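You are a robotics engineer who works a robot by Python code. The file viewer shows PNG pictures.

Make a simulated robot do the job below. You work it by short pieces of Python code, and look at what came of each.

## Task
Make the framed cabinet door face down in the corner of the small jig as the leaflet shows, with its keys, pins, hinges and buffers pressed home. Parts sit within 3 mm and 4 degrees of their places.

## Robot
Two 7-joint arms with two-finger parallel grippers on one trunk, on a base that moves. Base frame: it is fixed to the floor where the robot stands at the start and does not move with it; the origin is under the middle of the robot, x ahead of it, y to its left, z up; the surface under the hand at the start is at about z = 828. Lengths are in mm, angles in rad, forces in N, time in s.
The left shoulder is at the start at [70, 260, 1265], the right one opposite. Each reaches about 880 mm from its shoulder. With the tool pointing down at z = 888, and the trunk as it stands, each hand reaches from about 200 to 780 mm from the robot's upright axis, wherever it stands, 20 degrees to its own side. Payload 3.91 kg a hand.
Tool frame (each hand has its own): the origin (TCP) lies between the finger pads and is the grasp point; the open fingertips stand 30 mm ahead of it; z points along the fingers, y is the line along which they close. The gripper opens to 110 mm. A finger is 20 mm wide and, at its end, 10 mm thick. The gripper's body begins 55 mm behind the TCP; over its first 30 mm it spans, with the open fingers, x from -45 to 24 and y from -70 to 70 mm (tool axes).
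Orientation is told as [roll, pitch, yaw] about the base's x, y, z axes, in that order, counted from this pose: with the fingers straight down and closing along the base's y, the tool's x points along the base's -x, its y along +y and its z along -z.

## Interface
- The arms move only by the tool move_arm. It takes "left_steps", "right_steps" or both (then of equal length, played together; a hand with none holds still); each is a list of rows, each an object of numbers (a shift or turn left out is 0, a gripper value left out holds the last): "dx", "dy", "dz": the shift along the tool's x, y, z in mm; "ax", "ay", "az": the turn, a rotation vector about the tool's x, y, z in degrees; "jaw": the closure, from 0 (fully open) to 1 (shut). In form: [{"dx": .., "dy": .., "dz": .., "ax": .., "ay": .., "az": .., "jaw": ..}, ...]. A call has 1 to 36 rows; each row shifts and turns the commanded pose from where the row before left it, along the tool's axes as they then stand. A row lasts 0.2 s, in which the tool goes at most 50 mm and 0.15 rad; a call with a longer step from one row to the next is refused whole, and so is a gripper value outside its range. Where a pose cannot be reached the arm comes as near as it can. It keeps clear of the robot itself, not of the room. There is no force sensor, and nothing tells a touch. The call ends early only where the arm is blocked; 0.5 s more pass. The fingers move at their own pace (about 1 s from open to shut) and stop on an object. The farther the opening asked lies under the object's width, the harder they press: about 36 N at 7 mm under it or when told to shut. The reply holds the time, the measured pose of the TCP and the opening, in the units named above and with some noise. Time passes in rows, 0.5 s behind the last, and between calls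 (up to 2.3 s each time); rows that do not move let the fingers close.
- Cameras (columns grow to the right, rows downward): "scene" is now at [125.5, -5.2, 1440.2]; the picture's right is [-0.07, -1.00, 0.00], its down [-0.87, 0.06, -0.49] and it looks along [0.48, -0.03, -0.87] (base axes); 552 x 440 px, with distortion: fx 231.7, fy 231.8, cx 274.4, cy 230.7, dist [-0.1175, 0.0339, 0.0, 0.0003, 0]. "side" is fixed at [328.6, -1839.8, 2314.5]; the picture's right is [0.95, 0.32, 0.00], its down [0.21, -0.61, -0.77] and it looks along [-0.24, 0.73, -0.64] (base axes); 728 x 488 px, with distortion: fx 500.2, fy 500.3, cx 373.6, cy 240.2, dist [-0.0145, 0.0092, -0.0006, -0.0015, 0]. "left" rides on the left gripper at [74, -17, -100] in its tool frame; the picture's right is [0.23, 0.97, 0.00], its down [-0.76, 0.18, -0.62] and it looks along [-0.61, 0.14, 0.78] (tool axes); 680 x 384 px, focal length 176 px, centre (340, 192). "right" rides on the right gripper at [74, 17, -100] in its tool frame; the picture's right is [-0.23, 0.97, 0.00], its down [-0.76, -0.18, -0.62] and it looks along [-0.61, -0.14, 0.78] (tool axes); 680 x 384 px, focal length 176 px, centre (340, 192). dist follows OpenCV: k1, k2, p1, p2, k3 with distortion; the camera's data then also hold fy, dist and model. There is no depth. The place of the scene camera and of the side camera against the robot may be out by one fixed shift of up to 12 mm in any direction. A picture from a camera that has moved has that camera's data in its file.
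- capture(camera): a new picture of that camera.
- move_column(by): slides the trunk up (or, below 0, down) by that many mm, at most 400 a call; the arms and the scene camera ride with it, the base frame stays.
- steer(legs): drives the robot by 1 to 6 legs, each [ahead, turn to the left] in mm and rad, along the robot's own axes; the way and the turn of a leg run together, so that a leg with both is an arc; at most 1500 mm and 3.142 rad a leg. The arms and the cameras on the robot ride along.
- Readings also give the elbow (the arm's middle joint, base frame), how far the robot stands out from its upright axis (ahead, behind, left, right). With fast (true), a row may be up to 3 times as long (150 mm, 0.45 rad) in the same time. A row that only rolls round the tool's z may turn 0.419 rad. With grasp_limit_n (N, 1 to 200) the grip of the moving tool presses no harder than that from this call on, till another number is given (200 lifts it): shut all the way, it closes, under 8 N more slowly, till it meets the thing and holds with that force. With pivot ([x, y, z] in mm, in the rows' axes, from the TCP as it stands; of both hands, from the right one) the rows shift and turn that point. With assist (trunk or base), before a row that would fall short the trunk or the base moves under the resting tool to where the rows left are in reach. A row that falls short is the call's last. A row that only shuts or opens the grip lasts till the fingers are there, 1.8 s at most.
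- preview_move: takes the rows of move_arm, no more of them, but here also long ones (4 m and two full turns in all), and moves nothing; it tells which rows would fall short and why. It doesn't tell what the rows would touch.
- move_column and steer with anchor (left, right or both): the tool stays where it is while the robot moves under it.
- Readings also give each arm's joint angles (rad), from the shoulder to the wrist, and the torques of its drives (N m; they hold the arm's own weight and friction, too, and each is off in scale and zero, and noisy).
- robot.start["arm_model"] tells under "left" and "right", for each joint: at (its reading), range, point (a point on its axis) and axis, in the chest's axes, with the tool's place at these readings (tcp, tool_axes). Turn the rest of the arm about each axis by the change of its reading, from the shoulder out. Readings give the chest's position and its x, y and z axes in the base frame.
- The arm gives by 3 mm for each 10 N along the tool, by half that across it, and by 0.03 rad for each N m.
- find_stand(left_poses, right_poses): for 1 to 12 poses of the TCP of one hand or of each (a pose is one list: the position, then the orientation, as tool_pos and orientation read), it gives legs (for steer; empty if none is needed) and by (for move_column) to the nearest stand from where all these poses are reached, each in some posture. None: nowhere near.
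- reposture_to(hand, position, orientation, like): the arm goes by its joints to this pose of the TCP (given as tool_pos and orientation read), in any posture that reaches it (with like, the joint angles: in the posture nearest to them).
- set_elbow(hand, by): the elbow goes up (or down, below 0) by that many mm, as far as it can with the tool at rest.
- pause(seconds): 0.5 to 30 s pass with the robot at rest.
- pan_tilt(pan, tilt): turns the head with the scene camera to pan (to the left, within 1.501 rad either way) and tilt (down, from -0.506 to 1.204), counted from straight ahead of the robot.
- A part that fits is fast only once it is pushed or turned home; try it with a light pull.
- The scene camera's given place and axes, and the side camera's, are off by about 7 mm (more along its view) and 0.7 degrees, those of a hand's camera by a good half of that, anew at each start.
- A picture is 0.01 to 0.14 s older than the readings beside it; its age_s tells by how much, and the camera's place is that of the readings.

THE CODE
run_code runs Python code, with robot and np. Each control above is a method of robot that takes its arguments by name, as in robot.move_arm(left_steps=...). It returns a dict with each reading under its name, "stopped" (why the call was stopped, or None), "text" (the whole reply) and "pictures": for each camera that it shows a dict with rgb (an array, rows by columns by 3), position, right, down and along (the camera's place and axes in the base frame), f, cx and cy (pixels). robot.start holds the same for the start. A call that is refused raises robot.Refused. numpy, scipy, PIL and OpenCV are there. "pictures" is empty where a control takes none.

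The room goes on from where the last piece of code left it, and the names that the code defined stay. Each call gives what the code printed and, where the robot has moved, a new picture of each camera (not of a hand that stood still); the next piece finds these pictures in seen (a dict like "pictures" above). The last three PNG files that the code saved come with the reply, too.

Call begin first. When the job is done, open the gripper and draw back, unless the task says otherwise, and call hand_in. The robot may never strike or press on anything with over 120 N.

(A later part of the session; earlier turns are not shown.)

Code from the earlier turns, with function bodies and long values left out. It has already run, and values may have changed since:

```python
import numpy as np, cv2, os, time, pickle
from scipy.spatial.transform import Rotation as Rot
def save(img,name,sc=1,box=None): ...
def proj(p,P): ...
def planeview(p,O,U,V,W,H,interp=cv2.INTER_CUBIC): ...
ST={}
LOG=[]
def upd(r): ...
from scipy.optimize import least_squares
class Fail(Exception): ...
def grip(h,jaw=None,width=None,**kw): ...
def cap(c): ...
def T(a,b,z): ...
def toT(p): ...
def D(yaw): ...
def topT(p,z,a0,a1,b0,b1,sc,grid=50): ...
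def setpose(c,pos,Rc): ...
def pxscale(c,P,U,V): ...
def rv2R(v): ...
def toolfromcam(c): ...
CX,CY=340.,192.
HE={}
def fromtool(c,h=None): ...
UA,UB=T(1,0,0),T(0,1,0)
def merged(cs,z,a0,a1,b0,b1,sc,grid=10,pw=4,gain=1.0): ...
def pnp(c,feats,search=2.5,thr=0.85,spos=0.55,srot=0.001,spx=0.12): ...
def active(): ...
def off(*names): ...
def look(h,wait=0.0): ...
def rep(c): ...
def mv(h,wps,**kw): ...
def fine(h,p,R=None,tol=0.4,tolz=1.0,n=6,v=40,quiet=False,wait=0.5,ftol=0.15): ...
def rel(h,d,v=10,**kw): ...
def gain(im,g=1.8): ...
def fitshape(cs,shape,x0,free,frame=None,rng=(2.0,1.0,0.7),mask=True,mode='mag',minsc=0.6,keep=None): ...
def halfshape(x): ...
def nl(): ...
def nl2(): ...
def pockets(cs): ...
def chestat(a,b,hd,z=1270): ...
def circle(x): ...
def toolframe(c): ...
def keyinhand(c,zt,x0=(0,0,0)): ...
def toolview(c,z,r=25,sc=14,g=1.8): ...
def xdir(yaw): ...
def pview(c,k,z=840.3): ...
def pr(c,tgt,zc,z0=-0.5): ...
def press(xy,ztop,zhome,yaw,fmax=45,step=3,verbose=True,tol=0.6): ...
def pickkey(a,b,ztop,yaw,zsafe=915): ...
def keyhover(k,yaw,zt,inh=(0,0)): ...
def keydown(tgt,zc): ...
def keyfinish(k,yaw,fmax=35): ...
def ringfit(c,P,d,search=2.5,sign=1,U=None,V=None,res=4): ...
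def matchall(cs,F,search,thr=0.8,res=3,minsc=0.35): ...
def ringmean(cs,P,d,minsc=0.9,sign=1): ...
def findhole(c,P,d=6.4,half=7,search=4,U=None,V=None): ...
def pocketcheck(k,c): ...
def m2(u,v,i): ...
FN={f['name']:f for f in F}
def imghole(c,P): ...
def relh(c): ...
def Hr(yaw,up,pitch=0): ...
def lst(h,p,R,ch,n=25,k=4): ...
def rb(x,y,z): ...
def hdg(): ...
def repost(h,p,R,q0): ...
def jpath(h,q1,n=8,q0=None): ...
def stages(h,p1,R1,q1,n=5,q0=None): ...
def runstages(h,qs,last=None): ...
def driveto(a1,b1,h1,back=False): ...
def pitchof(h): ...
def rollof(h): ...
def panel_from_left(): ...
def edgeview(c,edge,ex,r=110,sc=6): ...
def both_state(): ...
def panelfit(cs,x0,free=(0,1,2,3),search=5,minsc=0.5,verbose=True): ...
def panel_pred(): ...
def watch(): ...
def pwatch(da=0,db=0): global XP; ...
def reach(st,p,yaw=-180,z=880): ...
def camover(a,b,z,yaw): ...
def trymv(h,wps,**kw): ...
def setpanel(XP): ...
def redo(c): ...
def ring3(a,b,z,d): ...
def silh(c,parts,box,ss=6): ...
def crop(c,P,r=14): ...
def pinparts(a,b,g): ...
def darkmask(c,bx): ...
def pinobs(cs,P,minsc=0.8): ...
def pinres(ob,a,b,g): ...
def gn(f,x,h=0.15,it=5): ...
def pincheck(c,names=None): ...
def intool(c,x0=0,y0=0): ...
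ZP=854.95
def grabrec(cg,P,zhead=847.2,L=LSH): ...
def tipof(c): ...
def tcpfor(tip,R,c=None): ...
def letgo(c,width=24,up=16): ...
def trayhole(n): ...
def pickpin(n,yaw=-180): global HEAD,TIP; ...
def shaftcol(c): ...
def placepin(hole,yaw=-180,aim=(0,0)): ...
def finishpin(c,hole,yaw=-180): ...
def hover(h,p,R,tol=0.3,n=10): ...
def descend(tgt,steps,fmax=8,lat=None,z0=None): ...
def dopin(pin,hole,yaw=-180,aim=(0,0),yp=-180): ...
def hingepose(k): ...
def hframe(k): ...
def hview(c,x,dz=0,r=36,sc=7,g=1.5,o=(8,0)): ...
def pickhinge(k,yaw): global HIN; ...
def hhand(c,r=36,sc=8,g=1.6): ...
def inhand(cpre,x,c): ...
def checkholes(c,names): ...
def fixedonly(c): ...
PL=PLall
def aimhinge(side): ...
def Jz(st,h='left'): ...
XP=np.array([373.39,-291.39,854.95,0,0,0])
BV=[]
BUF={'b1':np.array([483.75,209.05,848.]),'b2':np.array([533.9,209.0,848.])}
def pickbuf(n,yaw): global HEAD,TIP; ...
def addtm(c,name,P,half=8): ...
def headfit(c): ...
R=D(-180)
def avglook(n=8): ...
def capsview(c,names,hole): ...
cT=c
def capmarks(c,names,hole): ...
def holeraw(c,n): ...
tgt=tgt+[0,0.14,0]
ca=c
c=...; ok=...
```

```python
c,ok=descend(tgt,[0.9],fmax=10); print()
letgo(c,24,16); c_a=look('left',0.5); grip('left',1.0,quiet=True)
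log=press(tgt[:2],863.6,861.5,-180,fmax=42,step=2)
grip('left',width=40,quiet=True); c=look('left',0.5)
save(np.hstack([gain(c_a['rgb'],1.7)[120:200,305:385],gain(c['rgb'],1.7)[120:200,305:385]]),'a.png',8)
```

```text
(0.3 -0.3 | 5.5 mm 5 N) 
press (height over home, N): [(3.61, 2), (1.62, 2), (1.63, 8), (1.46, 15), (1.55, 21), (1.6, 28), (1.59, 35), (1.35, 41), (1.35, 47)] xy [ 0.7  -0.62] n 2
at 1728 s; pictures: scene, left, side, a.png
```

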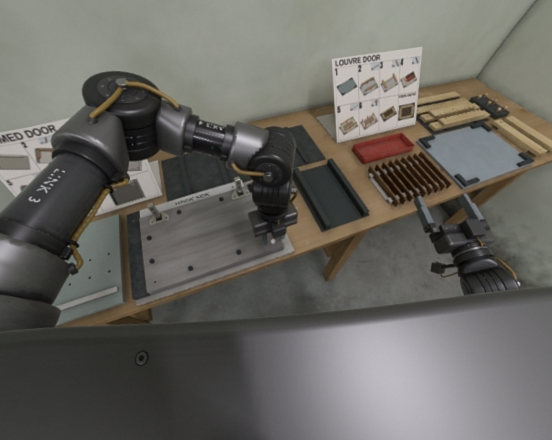

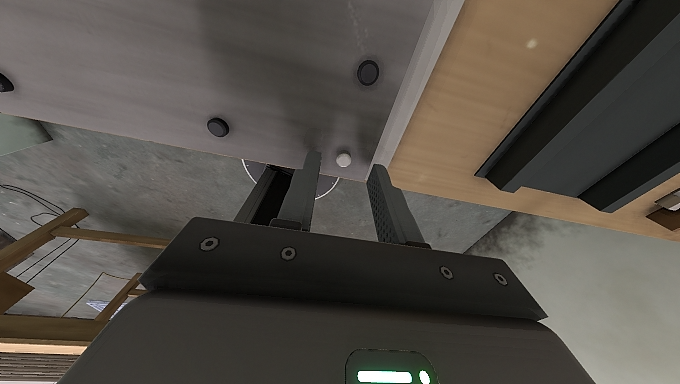

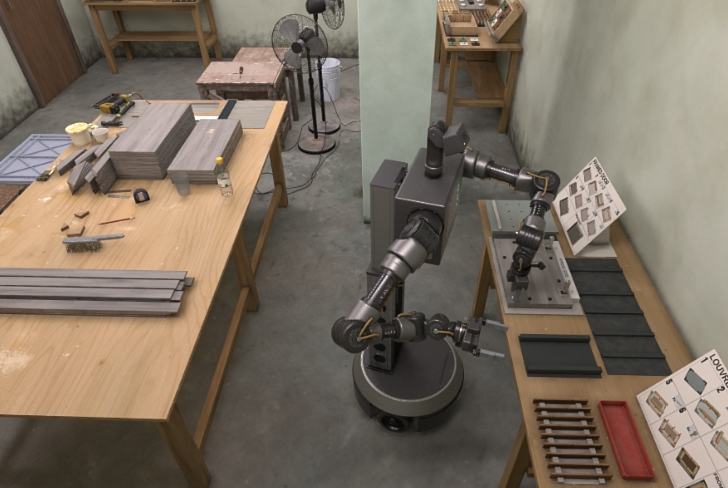

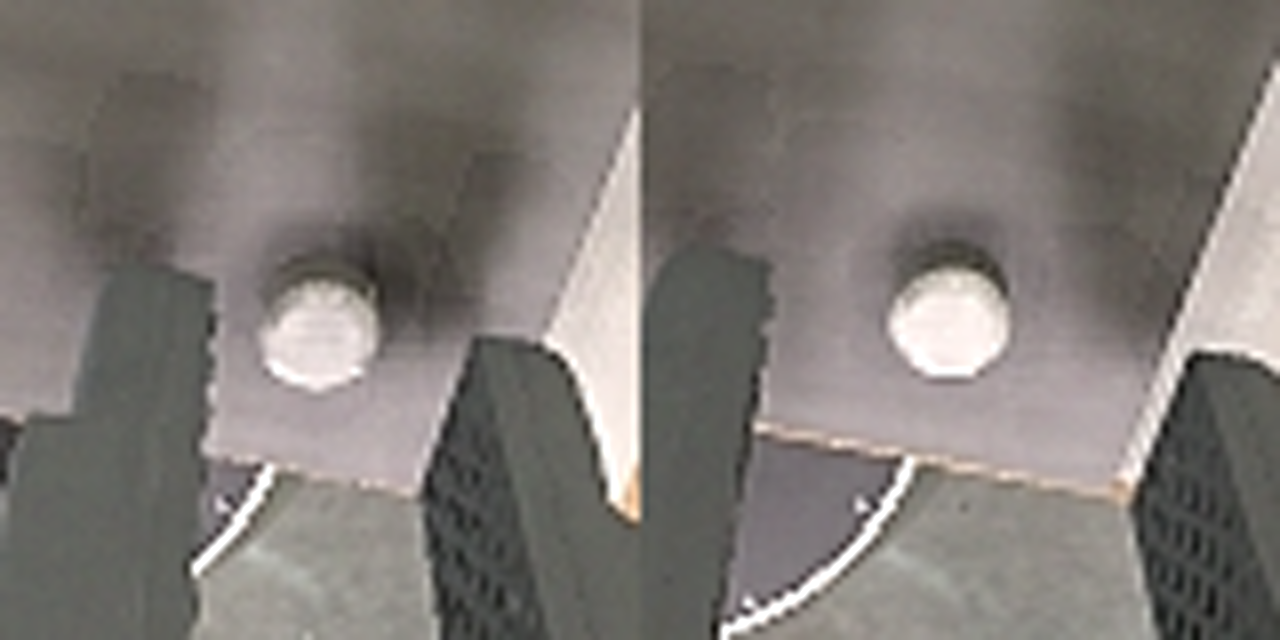

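```python
grip('left',1.0,quiet=True)
log=press((271,-438),856,854.95,-180,fmax=15,step=2)
grip('left',0.0,quiet=True); rel('left',(0,0,10))
SV=[]
for p,y in (((290,-360,893),-100),((290,-400,893),-100),((370,-440,893),-175)):
    if trymv('left',[(p,D(y))],v=20):
        c=look('left',0.6); SV.append(c); print(rep(c))
def sideview(c,P,zc,sc=12,r=13,g=1.5):
    o=toT(c['position'])-P; el=np.degrees(np.arctan2(o[2],np.hypot(*o[:2]))); u=np.array([-o[1],o[0],0]); u/=np.linalg.norm(u)
    im=gain(planeview(c,T(*(np.r_[P[:2],zc+r+3]-u*r)),T(*u)/sc,np.array([0,0,-1/sc]),2*r*sc,(2*r+6)*sc),g).copy()
    for z in range(int(zc-r),int(zc+r)):
        y=int((zc+r+3-z)*sc); cv2.line(im,(0,y),(14 if z%5==0 else 5,y),(255,0,0))
        if z%5==0: cv2.putText(im,str(z),(15,y+4),0,0.4,(255,0,0))
    cv2.putText(im,f'{el:.1f}',(200,20),0,0.6,(255,0,0)); return im
P=np.r_[tgt[:2],859]
save(np.vstack([np.hstack([sideview(c,P,858) for c in SV]),np.hstack([sideview(c,BUF[n]-[0,0,4],843) for c,n in((BV[0],'b1'),(BV[0],'b2'),(BV[1],'b1'))])[:, :len(SV)*312]]),'a.png',1.3)
```

```text
press (height over home, N): [(2.84, 2), (0.64, 1), (0.65, 8), (0.62, 14), (0.64, 21)] xy [-0.45 -0.34] n 2
true [ 291.48 -359.81  892.9 ] yaw -99.87 -cmd [ 0.03 -0.96  7.  ] [-0.08  0.19  0.13] -read [0.09 0.17 0.  ] n 1 w 109.6
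true [ 291.27 -400.96  892.45] yaw -99.86 -cmd [-0.18 -2.11  6.54] [-0.08  0.2   0.14] -read [ 0.06  0.44 -0.15] n 1 w 109.6
true [ 369.15 -439.77  892.5 ] yaw -175.11 -cmd [-2.3  -0.91  6.6 ] [-0.35  0.03 -0.11] -read [ 0. -0.  0.] n 0 w 109.6
at 1749 s; pictures: scene, left, side, a.png
```

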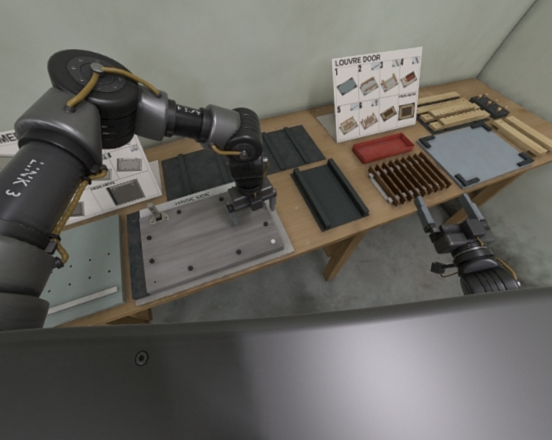

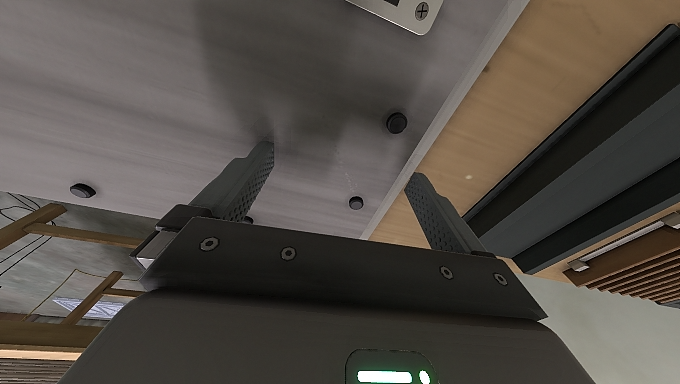

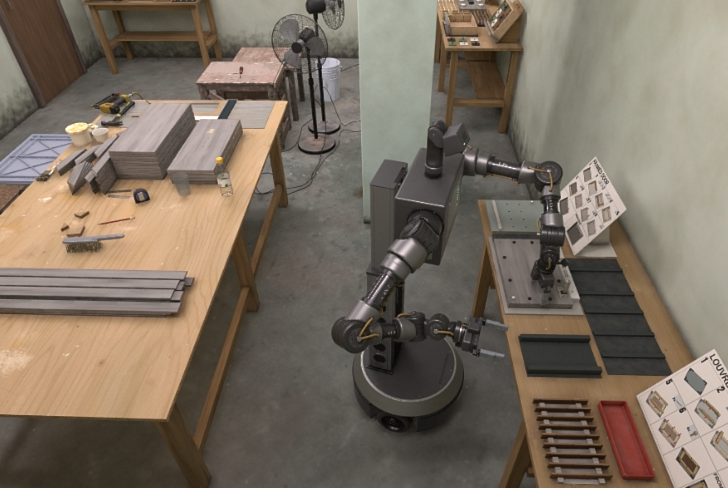

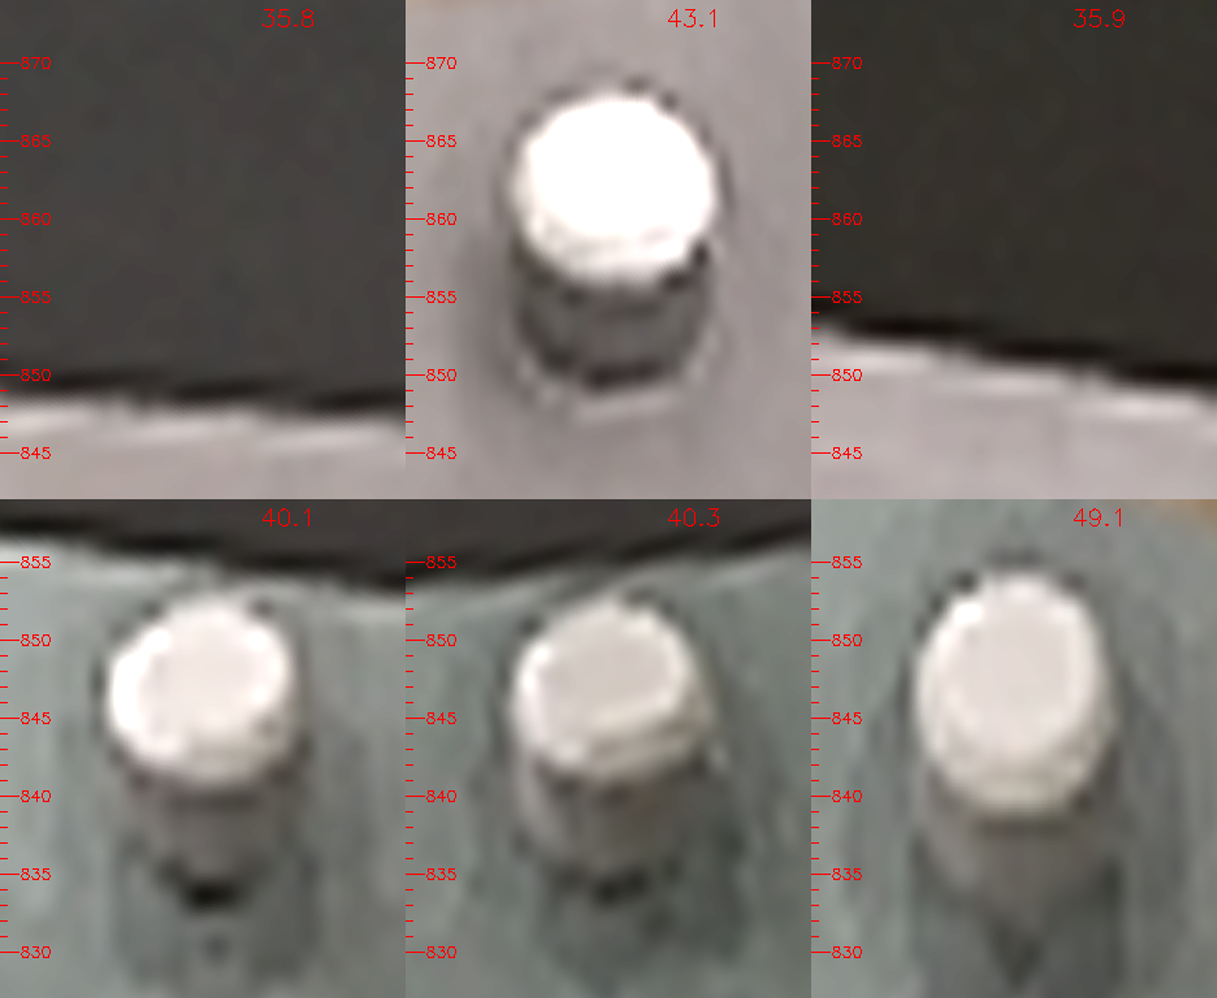

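```python
mv('left',[((350,-420,965),None),((350,-100,965),D(-180)),((420,120,950),D(-150))],v=30,quiet=True)
cpre,cg,c=pickbuf('b1',-140); print(headfit(cpre),np.round(grabrec(cpre,BUF['b1'],841.5)[1],2)); print(headfit(c))
R=D(-180); H=toT(FN['bL']['P']); tgt=np.array([H[0],H[1],ZP])
mv('left',[((470,190,940),None),((350,20,950),R),((270,-119,930),R),((255,-119,906),R)],v=30,quiet=True)
c=look('left',0.6); print(rep(c),c.get('seen')); cT=c
print(holeraw(c,'bL')); checkholes(c,['bL'])
save(np.hstack([gain(x['rgb'],1.5)[135:195,315:375] for x in (cpre,cg,c)]),'a.png',7)
```

```text
hover 6 [-0.02 -0.27  0.15] n 6
grab w 11.0 tip [  0.02   0.   -37.51] head [ -0.    -0.11 -29.01] 6
(array([ -0.11,  -0.32, -22.51,   0.  ,  10.57]), {'n': 14, 'views': 1, 'mad': 0.02}) [  0.18   0.07 -28.85]
(array([ -0.11,  -0.05, -22.51,   0.  ,   9.89]), {'n': 12, 'views': 1, 'mad': 0.09})
true [ 255.42 -119.61  905.24] yaw -179.89 -cmd [-0.79 -2.09  5.7 ] [-0.06  0.06  0.11] -read [-0.16  1.22  0.04] n 2 w 10.9 ['bscrewnear', 'bL']
(array([ 0.25, -0.05,  5.31]), {'n': 28, 'views': 1, 'mad': 0.01})
bL (array([ 0.56, -0.17]), np.float32(0.91)) 1
at 1774 s; pictures: scene, left, side, a.png
```

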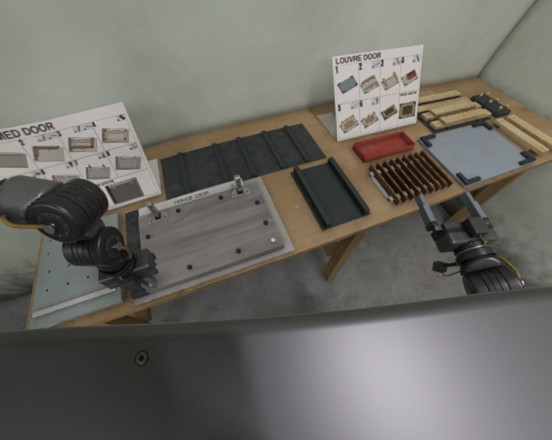

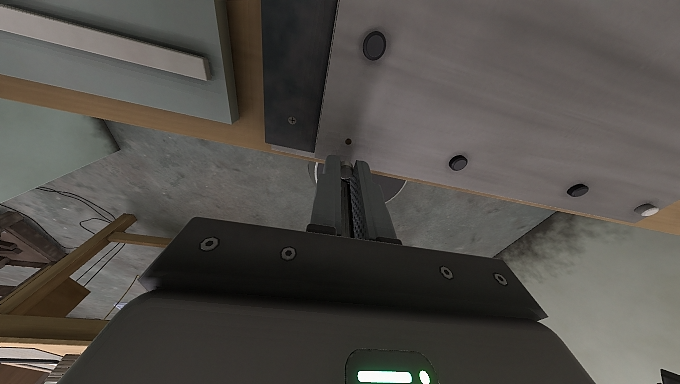

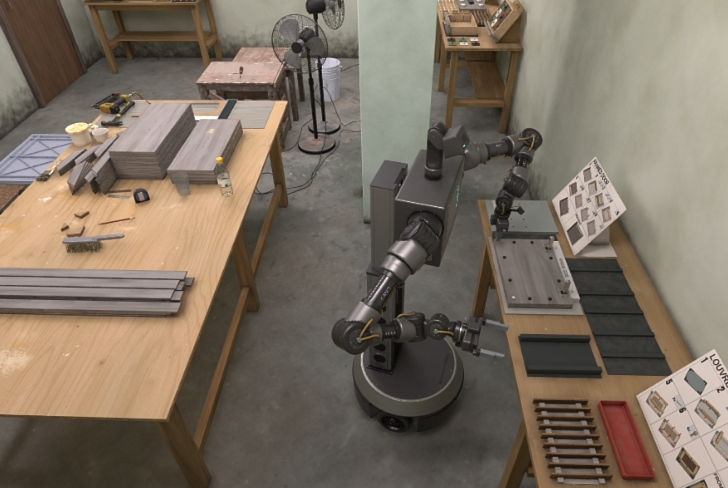

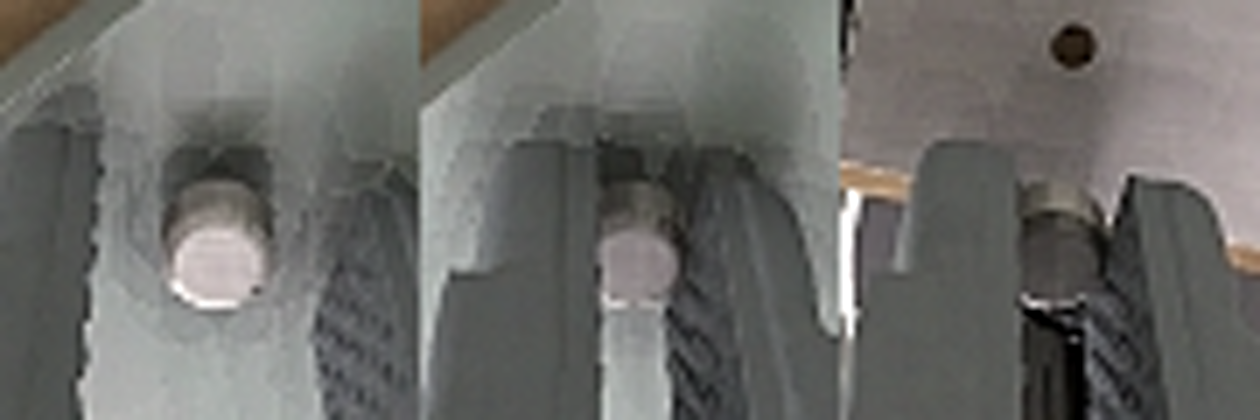

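```python
H=toT(FN['bL']['P'])+[0.5,-0.12,0]; FN['bL']['P']=T(*H); tgt=np.array([H[0],H[1],ZP]); redo(cT); print(rep(cT),cT['res'])
for n in('lN','nL'): P=toT(FN[n]['P']); addtm(cT,'cap'+n,(P[0],P[1],860.0),9)
c=fine('left',tcpfor(tgt+[0,0,24],R),R,tol=0.8,v=8,ftol=0.4); print(c.get('seen'),c.get('res')); d,inf=holeraw(c,'bL'); print(d,inf)
if np.hypot(*d[:2])>0.5: raise Fail('hole check')
off('bL'); tgt=tgt+[d[0],d[1],0]
mv('left',[(tcpfor(tgt+[0,0,6],R,c),None)],v=6,quiet=True)
c=hover('left',tcpfor(tgt+[0,0,1.5],R,c),None,tol=0.25); print('aim',np.round(tipof(c)-tgt,2),c.get('seen')); ca=c
if np.hypot(*(tipof(c)-tgt)[:2])>0.7: raise Fail('aim')
for i in range(10):
    c,ok=descend(tgt,[1.3],fmax=10)
    if not ok or c['true'][0][2]<885.9: break
print(ok,rep(c)); save(np.hstack([gain(x['rgb'],1.7)[135:195,315:375] for x in (ca,c)]),'a.png',10)
```

```text
true [ 255.68 -119.71  905.28] yaw -179.87 -cmd [-0.53 -2.18  5.74] [-0.05  0.06  0.13] -read [0.09 1.12 0.08] n 2 w 10.9 0.21198245183390746
left fine 1 err [-0.32  0.02 -0.17] true [ 269.55 -119.41  916.29] yaw -179.88 -cmd [-1.5  -0.76  6.25] [-0.03  0.05  0.22] -read [ 0.31 -0.2  -1.11] n 3 w 10.9
['bscrewnear', 'caplN', 'capnL'] 1.3281827624484168
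[-0.12 -0.05  5.2 ] {'n': 28, 'views': 1, 'mad': 0.01}
hover 1 [ 0.25  0.09 -0.5 ] n 3
aim [0.25 0.08 1.  ] ['bscrewnear', 'caplN', 'capnL']
(-0.1 -0.8 | 0.0 mm 0 N) (-0.7 -0.6 | 1.3 mm 1 N) (-0.7 -0.6 | 3.5 mm -2 N) (-0.6 -0.5 | 3.4 mm 2 N) (-0.6 -0.5 | 4.6 mm 2 N) (0.2 -0.6 | 5.6 mm 3 N) (-0.3 0.1 | 7.3 mm 2 N) True true [ 269.57 -119.43  885.12] yaw -179.89 -cmd [-0.14 -0.97  7.33] [0.05 0.17 0.21] -read [-0.06 -0.84  0.02] n 3 w 10.9
at 1788 s; pictures: scene, right, left, side, a.png
```

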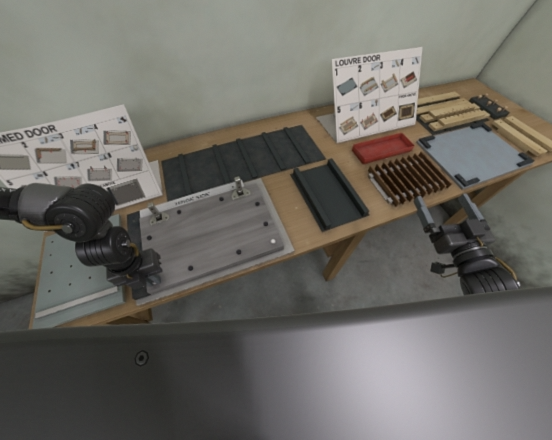

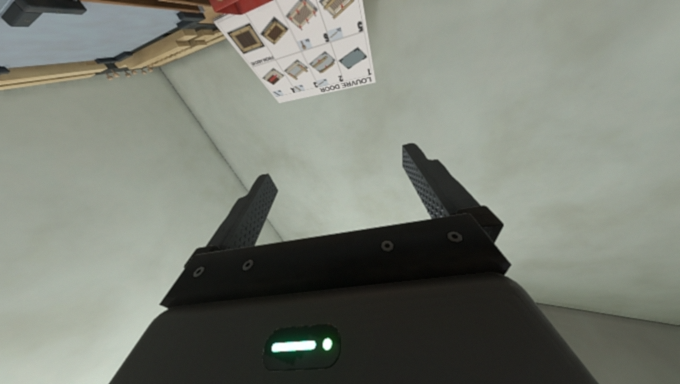

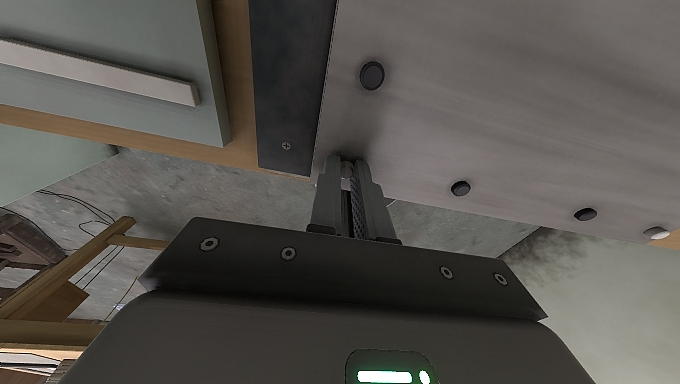

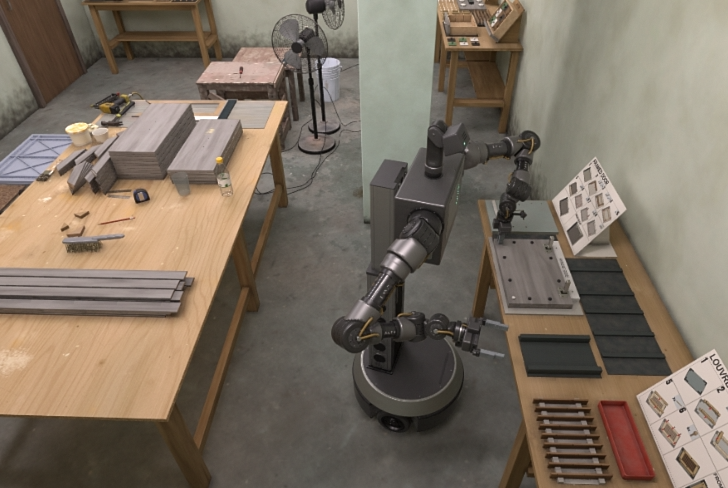

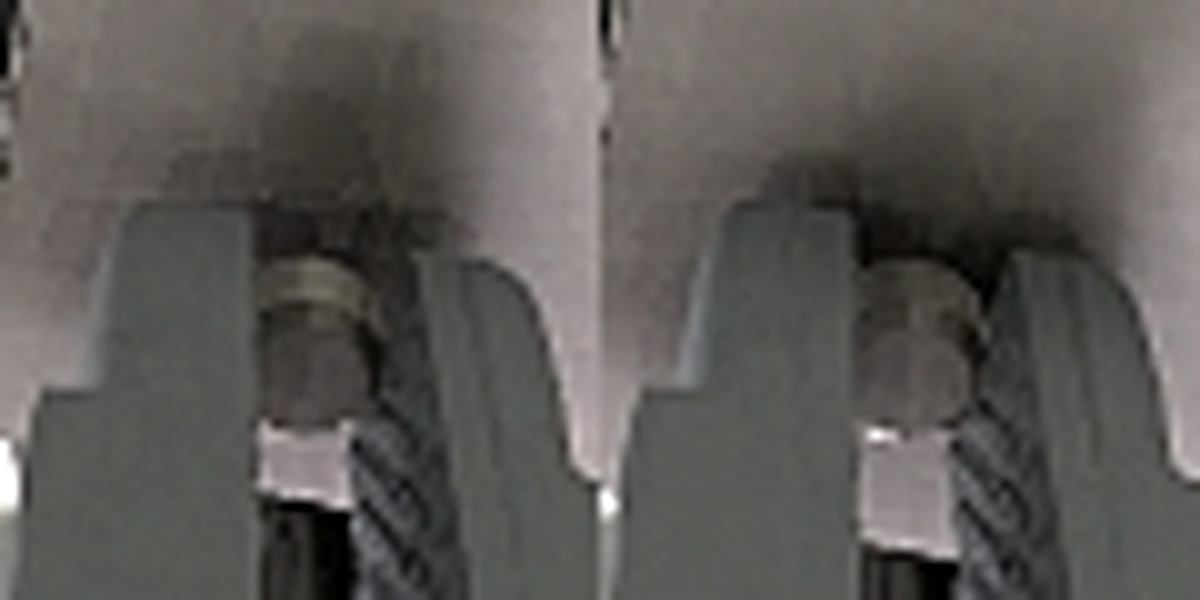

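```python
letgo(c,24,16); grip('left',1.0,quiet=True)
log=press(tgt[:2],862.6,862.35,-180,fmax=44,step=2.5)
def pulltest(xy,z=886.0,steps=(0.8,0.8,0.8)):
    grip('left',width=26,quiet=True)
    mv('left',[((xy[0],xy[1],z+2.5),None)],v=5,quiet=True); c=hover('left',(xy[0],xy[1],z+0.4),None,tol=0.45)
    grip('left',1.0,quiet=True); c0=look('left',0.6); z0=c0['true'][0][2]; out=[]; cs_=[c0]
    for s in steps:
        rel('left',(0,0,s),v=1,check=False); c=look('left',0.5); cs_.append(c); out.append((round(c['true'][0][2]-z0,2),ST['left_joint torques'][0]))
    print('w',c0['w'],'z',round(z0,2),'rise, torque',[(float(a),b) for a,b in out])
    rel('left',(0,0,-sum(steps)),v=1.5,check=False); grip('left',width=26,quiet=True); rel('left',(0,0,22),v=6); return cs_
cs_=pulltest(tgt[:2]); save(np.hstack([gain(x['rgb'],1.7)[135:195,315:375] for x in (cs_[0],cs_[-1])]),'a.png',10)
```

```text
press (height over home, N): [(1.6, 4), (0.1, 7), (-0.03, 15), (-0.24, 23), (-0.24, 31), (-0.26, 39), (-0.28, 48)] xy [ 0.25 -1.16] n 3
hover 1 [-0.33  0.01 -0.7 ] n 3
w 11.1 z 885.77 rise, torque [(0.02, 13.02), (-0.04, 13.42), (2.14, 12.95)]
at 1813 s; pictures: scene, right, left, side, a.png
```

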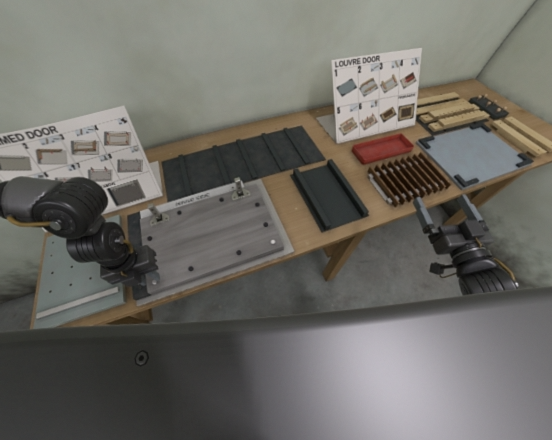

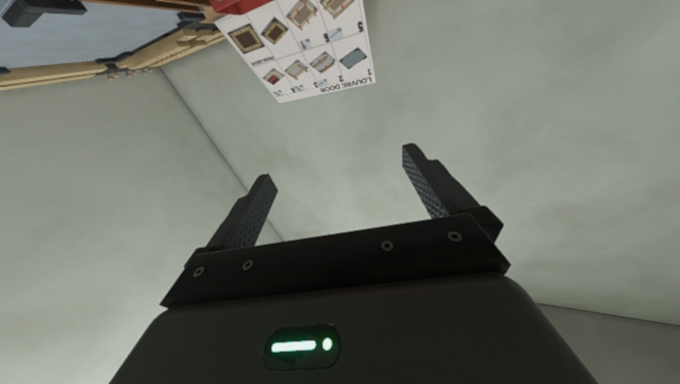

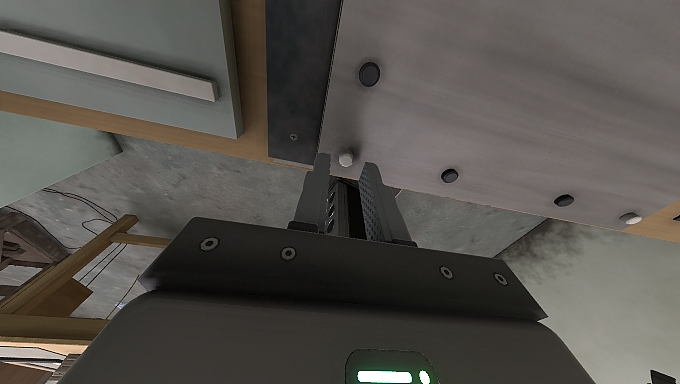

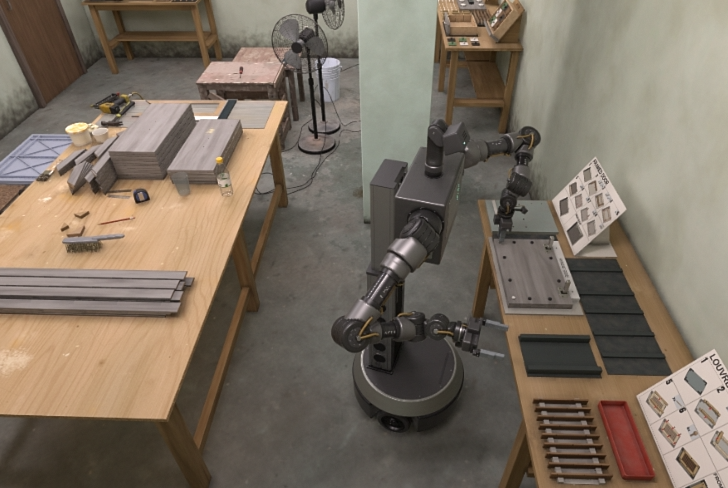

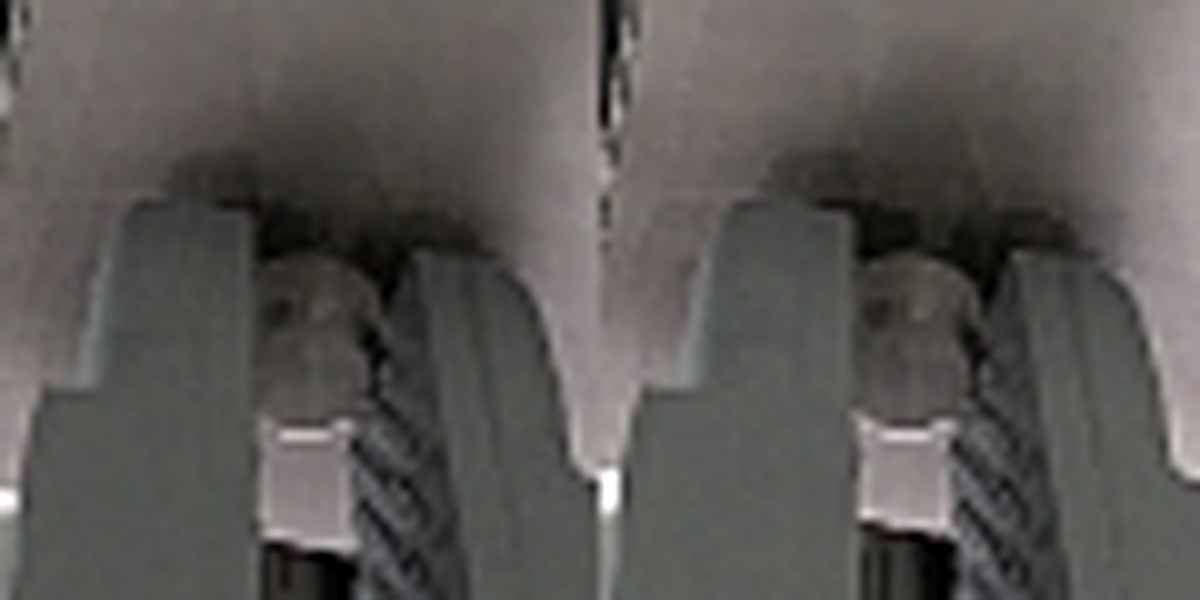

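```python
print([(l[2]['clock'],round(float(l[1][0][2]),1),l[2]['left_tool_pos'][2],l[2]['left_joint torques'][0],l[2]['left_joint torques'][2]) for l in LOG[-22:]])
print(np.round(Jz(ST)[:,2],2))
for k in range(3):
    rel('left',(0,0,4),v=2,check=False); rel('left',(0,0,-4),v=2,check=False); c0=look('left',0.6); z0=c0['true'][0][2]; out=[(0,ST['left_joint torques'][0])]
    for s in (0.8,0.8,0.8,0.8):
        rel('left',(0,0,s),v=1,check=False); c=look('left',0.5); out.append((round(float(c['true'][0][2]-z0),2),ST['left_joint torques'][0]))
    print(out); rel('left',(0,0,-3.2),v=2,check=False)
```

```text
[(1790.7, 894.4, 903.1, 13.63, 6.22), (1791.3, 888.9, 897.2, 12.97, 6.34), (1792.4, 888.4, 895.2, 12.62, 6.04), (1793.6, 885.9, 895.4, 12.78, 6.18), (1794.7, 883.4, 892.4, 11.57, 5.36), (1795.7, 880.9, 892.3, 10.42, 5.67), (1796.8, 878.4, 892.2, 7.89, 4.08), (1797.9, 875.9, 892.1, 6.96, 3.08), (1798.9, 873.4, 892.0, 5.87, 2.42), (1800.1, 870.9, 891.9, 3.74, 0.79), (1802.0, 897.2, 907.4, 13.83, 6.46), (1802.8, 897.2, 907.8, 13.0, 5.5), (1804.0, 881.6, 891.7, 13.26, 6.24), (1804.4, 879.5, 889.0, 13.16, 6.27), (1805.5, 877.1, 884.8, 12.79, 6.05), (1806.7, 877.1, 884.8, 13.36, 6.14), (1807.6, 877.9, 884.8, 13.42, 6.27), (1808.5, 878.7, 884.8, 13.36, 5.83), (1809.4, 879.5, 888.1, 13.22, 5.41), (1810.5, 877.1, 885.5, 12.54, 5.77), (1811.3, 877.1, 886.0, 13.5, 6.55), (1812.6, 899.1, 906.1, 13.07, 6.23)]
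[ 0.25  0.    0.16  0.09 -0.    0.   -0.  ]
[(0, 13.94), (0.86, 13.3), (3.5, 13.18), (2.78, 12.94), (3.94, 13.25)]
[(0, 13.77), (0.06, 12.82), (0.97, 13.03), (0.92, 13.28), (1.66, 13.21)]
[(0, 13.82), (1.33, 12.72), (1.28, 13.33), (2.36, 12.75), (3.85, 12.79)]
at 1833 s; pictures: scene, right, side
```

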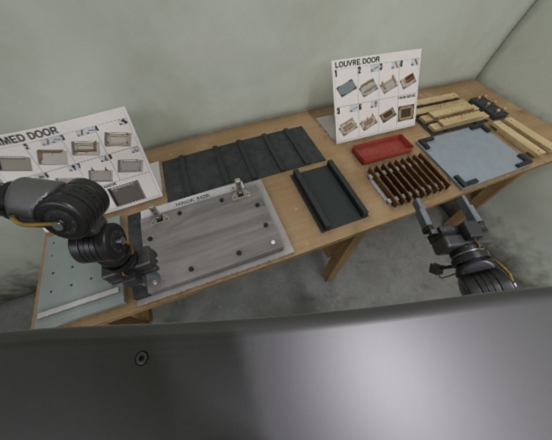

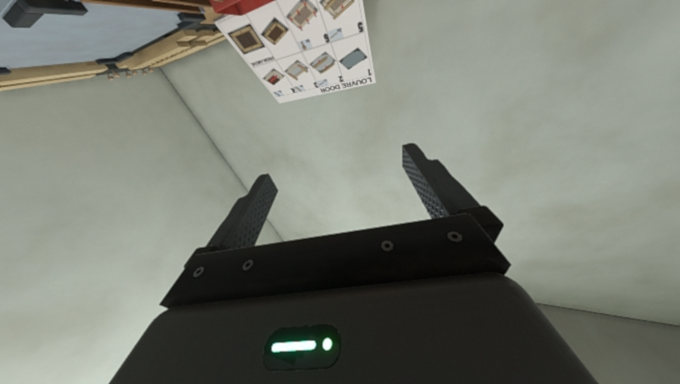

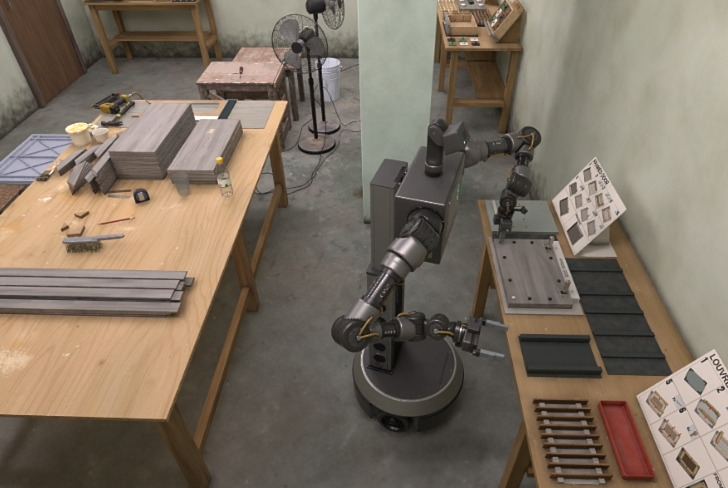

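```python
XBL=tgt[:2].copy()
grip('left',1.0,quiet=True); log=press(XBL,862.6,862.35,-180,fmax=48,step=3); print([l[2]['left_joint torques'][0] for l in LOG[-9:]])
def softpull(xy,N=1.5,z=886.0,up=3.5):
    grip('left',width=18,quiet=True,grasp_limit_n=200)
    mv('left',[((xy[0],xy[1],z+2.5),None)],v=5,quiet=True); c=hover('left',(xy[0],xy[1],z+0.2),None,tol=0.35)
    grip('left',1.0,quiet=True,grasp_limit_n=N); upd(robot.pause(seconds=2.0)); c0=look('left',0.6)
    rel('left',(0,0,up),v=1,check=False); c1=look('left',0.6)
    print('w',c0['w'],c1['w'],'z',round(c0['true'][0][2],2),'rise',round(c1['true'][0][2]-c0['true'][0][2],2)); return c0,c1
c0,c1=softpull(XBL)
def shift(c0,c1):
    t=c0['rgb'][160:181,342:351].astype(np.float32).mean(2); t=cv2.resize(t,None,fx=8,fy=8,interpolation=cv2.INTER_CUBIC); s=cv2.resize(c1['rgb'][155:186,340:353].astype(np.float32).mean(2),None,fx=8,fy=8,interpolation=cv2.INTER_CUBIC)
    S=cv2.matchTemplate(s,t,cv2.TM_CCOEFF_NORMED); j,i=np.unravel_index(S.argmax(),S.shape); return (j-40)/8,(i-16)/8,round(float(S.max()),2)
print(shift(c0,c1)); save(np.hstack([gain(x['rgb'],1.7)[135:195,315:375] for x in (c0,c1)]),'a.png',10)
```

```text
press (height over home, N): [(0.63, 1), (0.01, 9), (-0.08, 18), (-0.22, 28), (-0.2, 38), (-0.4, 47), (-0.43, 57)] xy [ 0.72 -0.6 ] n 3
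[13.77, 12.93, 11.19, 8.62, 6.06, 4.56, 2.49, 1.22, 13.11]
hover 4 [ 0.35 -0.31 -0.36] n 3
w 12.7 12.8 z 885.72 rise 3.38
(np.float64(-1.75), np.float64(-0.375), 0.86)
at 1859 s; pictures: scene, right, left, side, a.png
```

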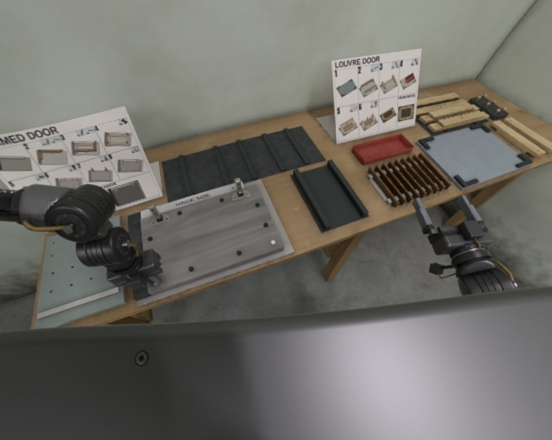

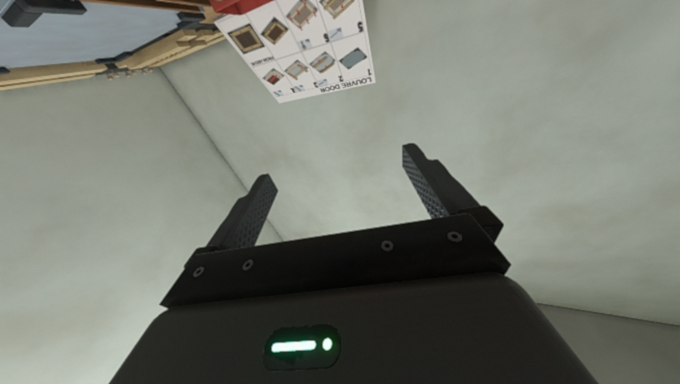

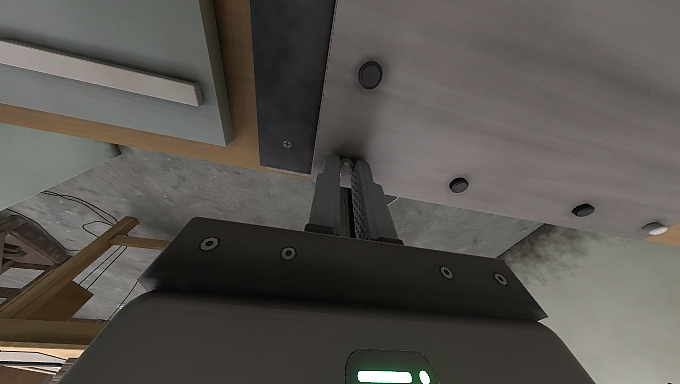

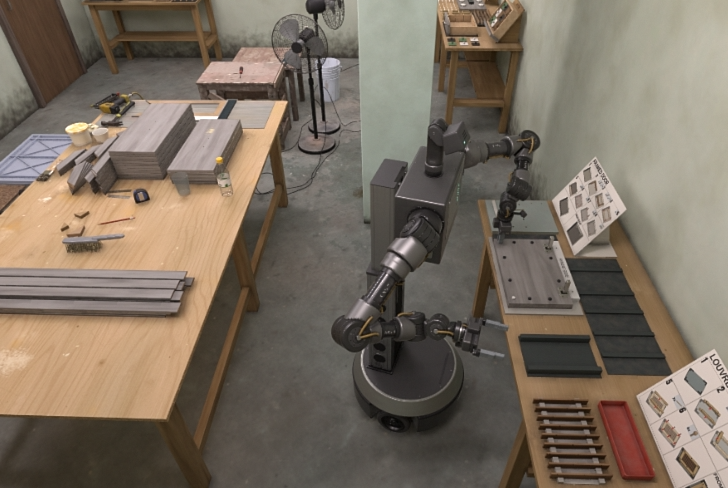

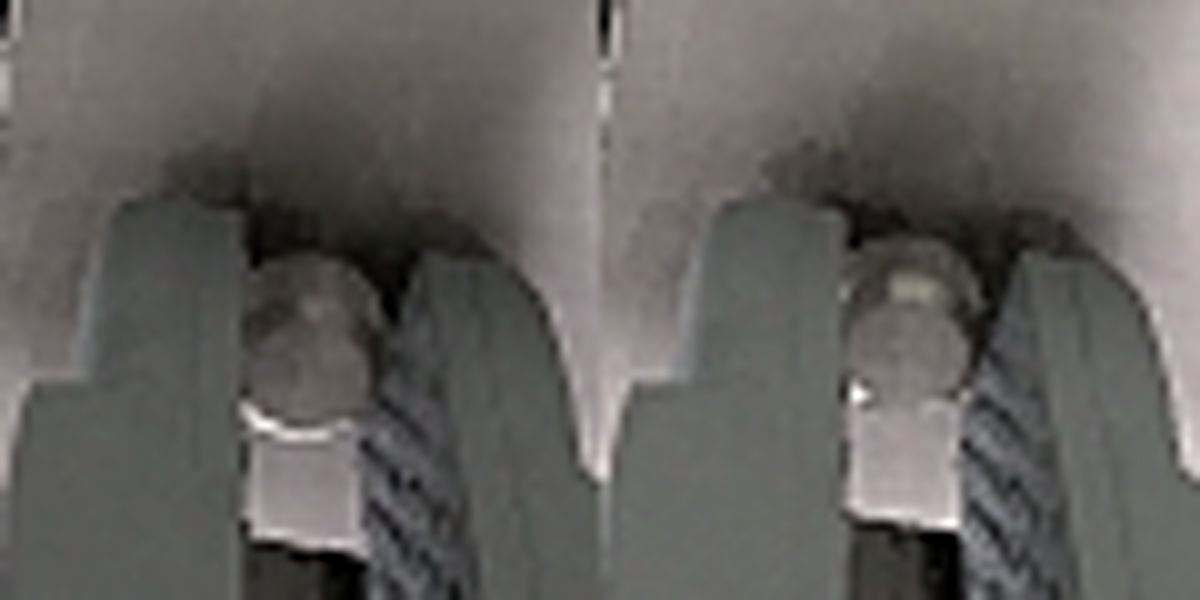

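```python
grip('left',width=26,quiet=True,grasp_limit_n=200); rel('left',(0,0,18),v=6); grip('left',1.0,quiet=True)
log=press(XBL,862.6,862.35,-180,fmax=40,step=3)
XBR=np.array([269.39,-463.33])
mv('left',[((272,-125,925),None),((272,-463,925),D(-180))],v=30,quiet=True)
c=fine('left',(XBR[0],XBR[1],903),D(-180),tol=0.8,v=8,ftol=0.5); print(c.get('seen'))
c0,c1=softpull(XBR+[0.3,-0.1],z=886.6); print(shift(c0,c1)); save(np.hstack([gain(x['rgb'],1.7)[135:195,315:375] for x in (c0,c1)]),'a.png',10)
grip('left',width=26,quiet=True,grasp_limit_n=200); rel('left',(0,0,18),v=6); grip('left',1.0,quiet=True)
log=press(XBR,863.2,863.0,-180,fmax=48,step=3); print([l[2]['left_joint torques'][0] for l in LOG[-9:]],np.round(Jz(ST)[0,2],2))
```

```text
press (height over home, N): [(0.41, 1), (0.11, 10), (-0.05, 20), (-0.29, 29), (-0.43, 39), (-0.51, 48)] xy [-0.97 -0.88] n 3
left fine 2 err [-0.46  0.17 -0.28] true [ 268.93 -463.16  902.72] yaw -179.76 -cmd [-0.56 -1.53  8.99] [0.13 0.11 0.23] -read [ 0.51 -0.11  0.42] n 2 w 0.2
['caprN', 'capnR']
hover 4 [ 0.08 -0.03 -0.18] n 2
w 12.7 12.6 z 886.48 rise 3.51
(np.float64(-2.25), np.float64(0.125), 0.94)
press (height over home, N): [(0.36, -2), (0.31, 8), (0.23, 18), (0.17, 28), (0.0, 37), (-0.05, 47), (-0.04, 57)] xy [ 0.54 -0.64] n 2
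[18.5, 18.65, 16.41, 13.19, 10.3, 7.76, 6.27, 2.92, 18.53] 0.35
at 1904 s; pictures: scene, left, side, a.png
```

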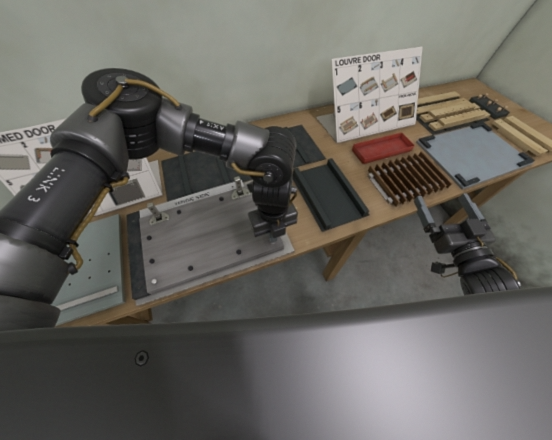

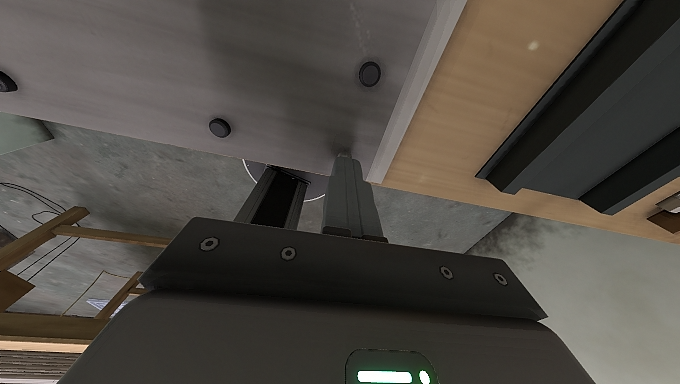

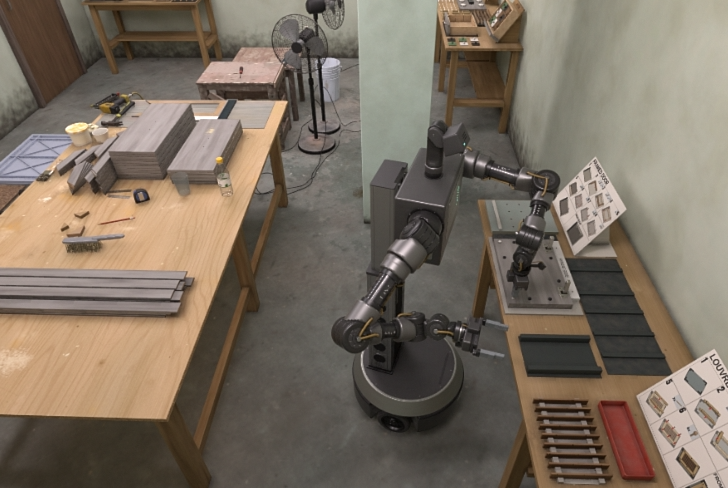

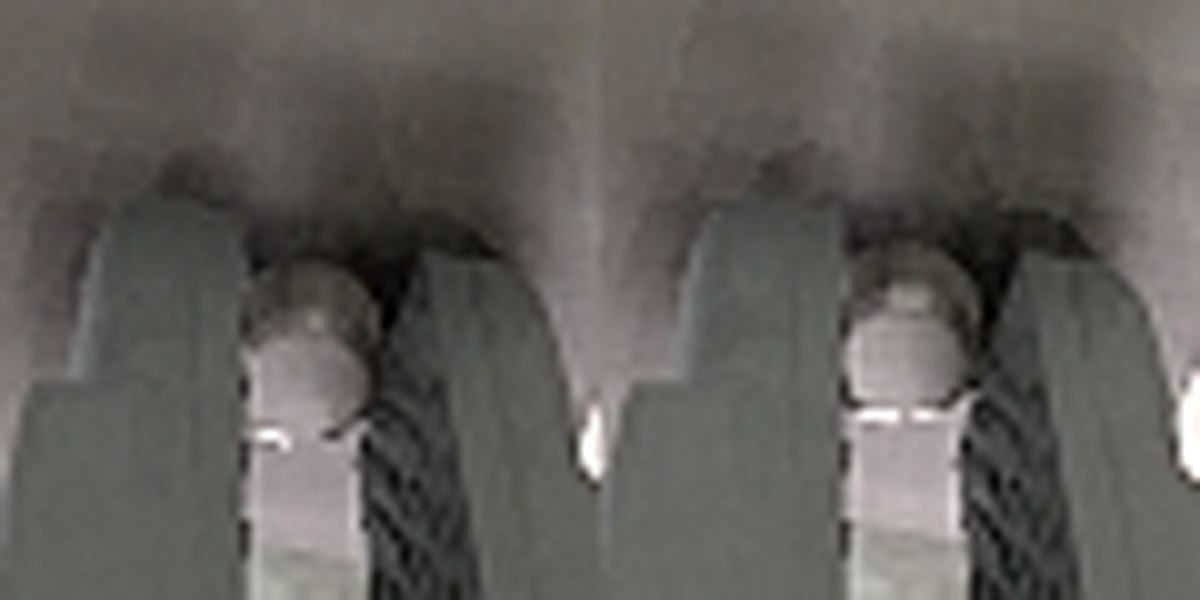

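```python
off('cap')
FV=[]
mv('left',[((275,-460,975),None)],v=25,jaw=0.0,quiet=True)
for p,y in (((330,-470,965),-180),((410,-440,965),-180),((420,-290,965),-180),((420,-115,965),-180),((300,-115,930),-180),((300,-290,930),-180)):
    if trymv('left',[(p,D(y))],v=30):
        c=look('left',0.6); FV.append(c); print(rep(c))
def doorpose(cs):
    out={}
    for n in('dL1','dL2','dR2','dR1'):
        l=PL[n]; P=np.array([XP[0]+l[0],XP[1]+l[1],856.9]); r=[]
        for c in cs:
            if c['nobs']>=3 and pxscale(c,T(*P),UA,UB)>0.7:
                q=ringfit(c,T(*P),6.4,2.5)
                if q is not None and q[1]>0.6: r.append(toT(q[0])[:2]-l[:2])
        out[n]=np.round(r,2).tolist()
    return out
print(doorpose(FV))
im=merged(FV,854.95,225,545,-510,-45,2.6,grid=20,pw=6,gain=1.4); save(im,'a.png')
```

```text
true [ 329.92 -472.84  963.7 ] yaw -179.98 -cmd [ 0.28 -4.02  8.72] [0.06 0.17 0.02] -read [0. 0. 0.] n 0 w 109.7
true [ 408.07 -440.24  963.2 ] yaw -179.98 -cmd [-1.56 -1.42  8.22] [0.06 0.17 0.02] -read [0. 0. 0.] n 0 w 109.7
true [ 420.77 -290.65  963.19] yaw 179.98 -cmd [ 1.13 -1.83  8.22] [ 0.09  0.16 -0.02] -read [0.6  0.21 1.19] n 3 w 109.7
true [ 419.72 -115.01  964.03] yaw 179.97 -cmd [ 0.08 -1.2   9.05] [ 0.11  0.14 -0.03] -read [ 0.96  0.24 -0.47] n 16 w 109.7
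true [ 301.42 -113.55  928.55] yaw -179.95 -cmd [1.78 0.26 8.57] [0.08 0.15 0.05] -read [ 0.53 -0.56  1.05] n 2 w 109.7
true [ 302.18 -289.59  927.08] yaw 180.00 -cmd [ 2.54 -0.78  7.11] [ 0.07  0.17 -0.  ] -read [0.54 0.47 0.18] n 1 w 109.7
{'dL1': [[373.28, -291.83]], 'dL2': [[373.46, -291.69]], 'dR2': [[373.52, -291.36]], 'dR1': []}
at 1917 s; pictures: scene, right, left, side, a.png
```

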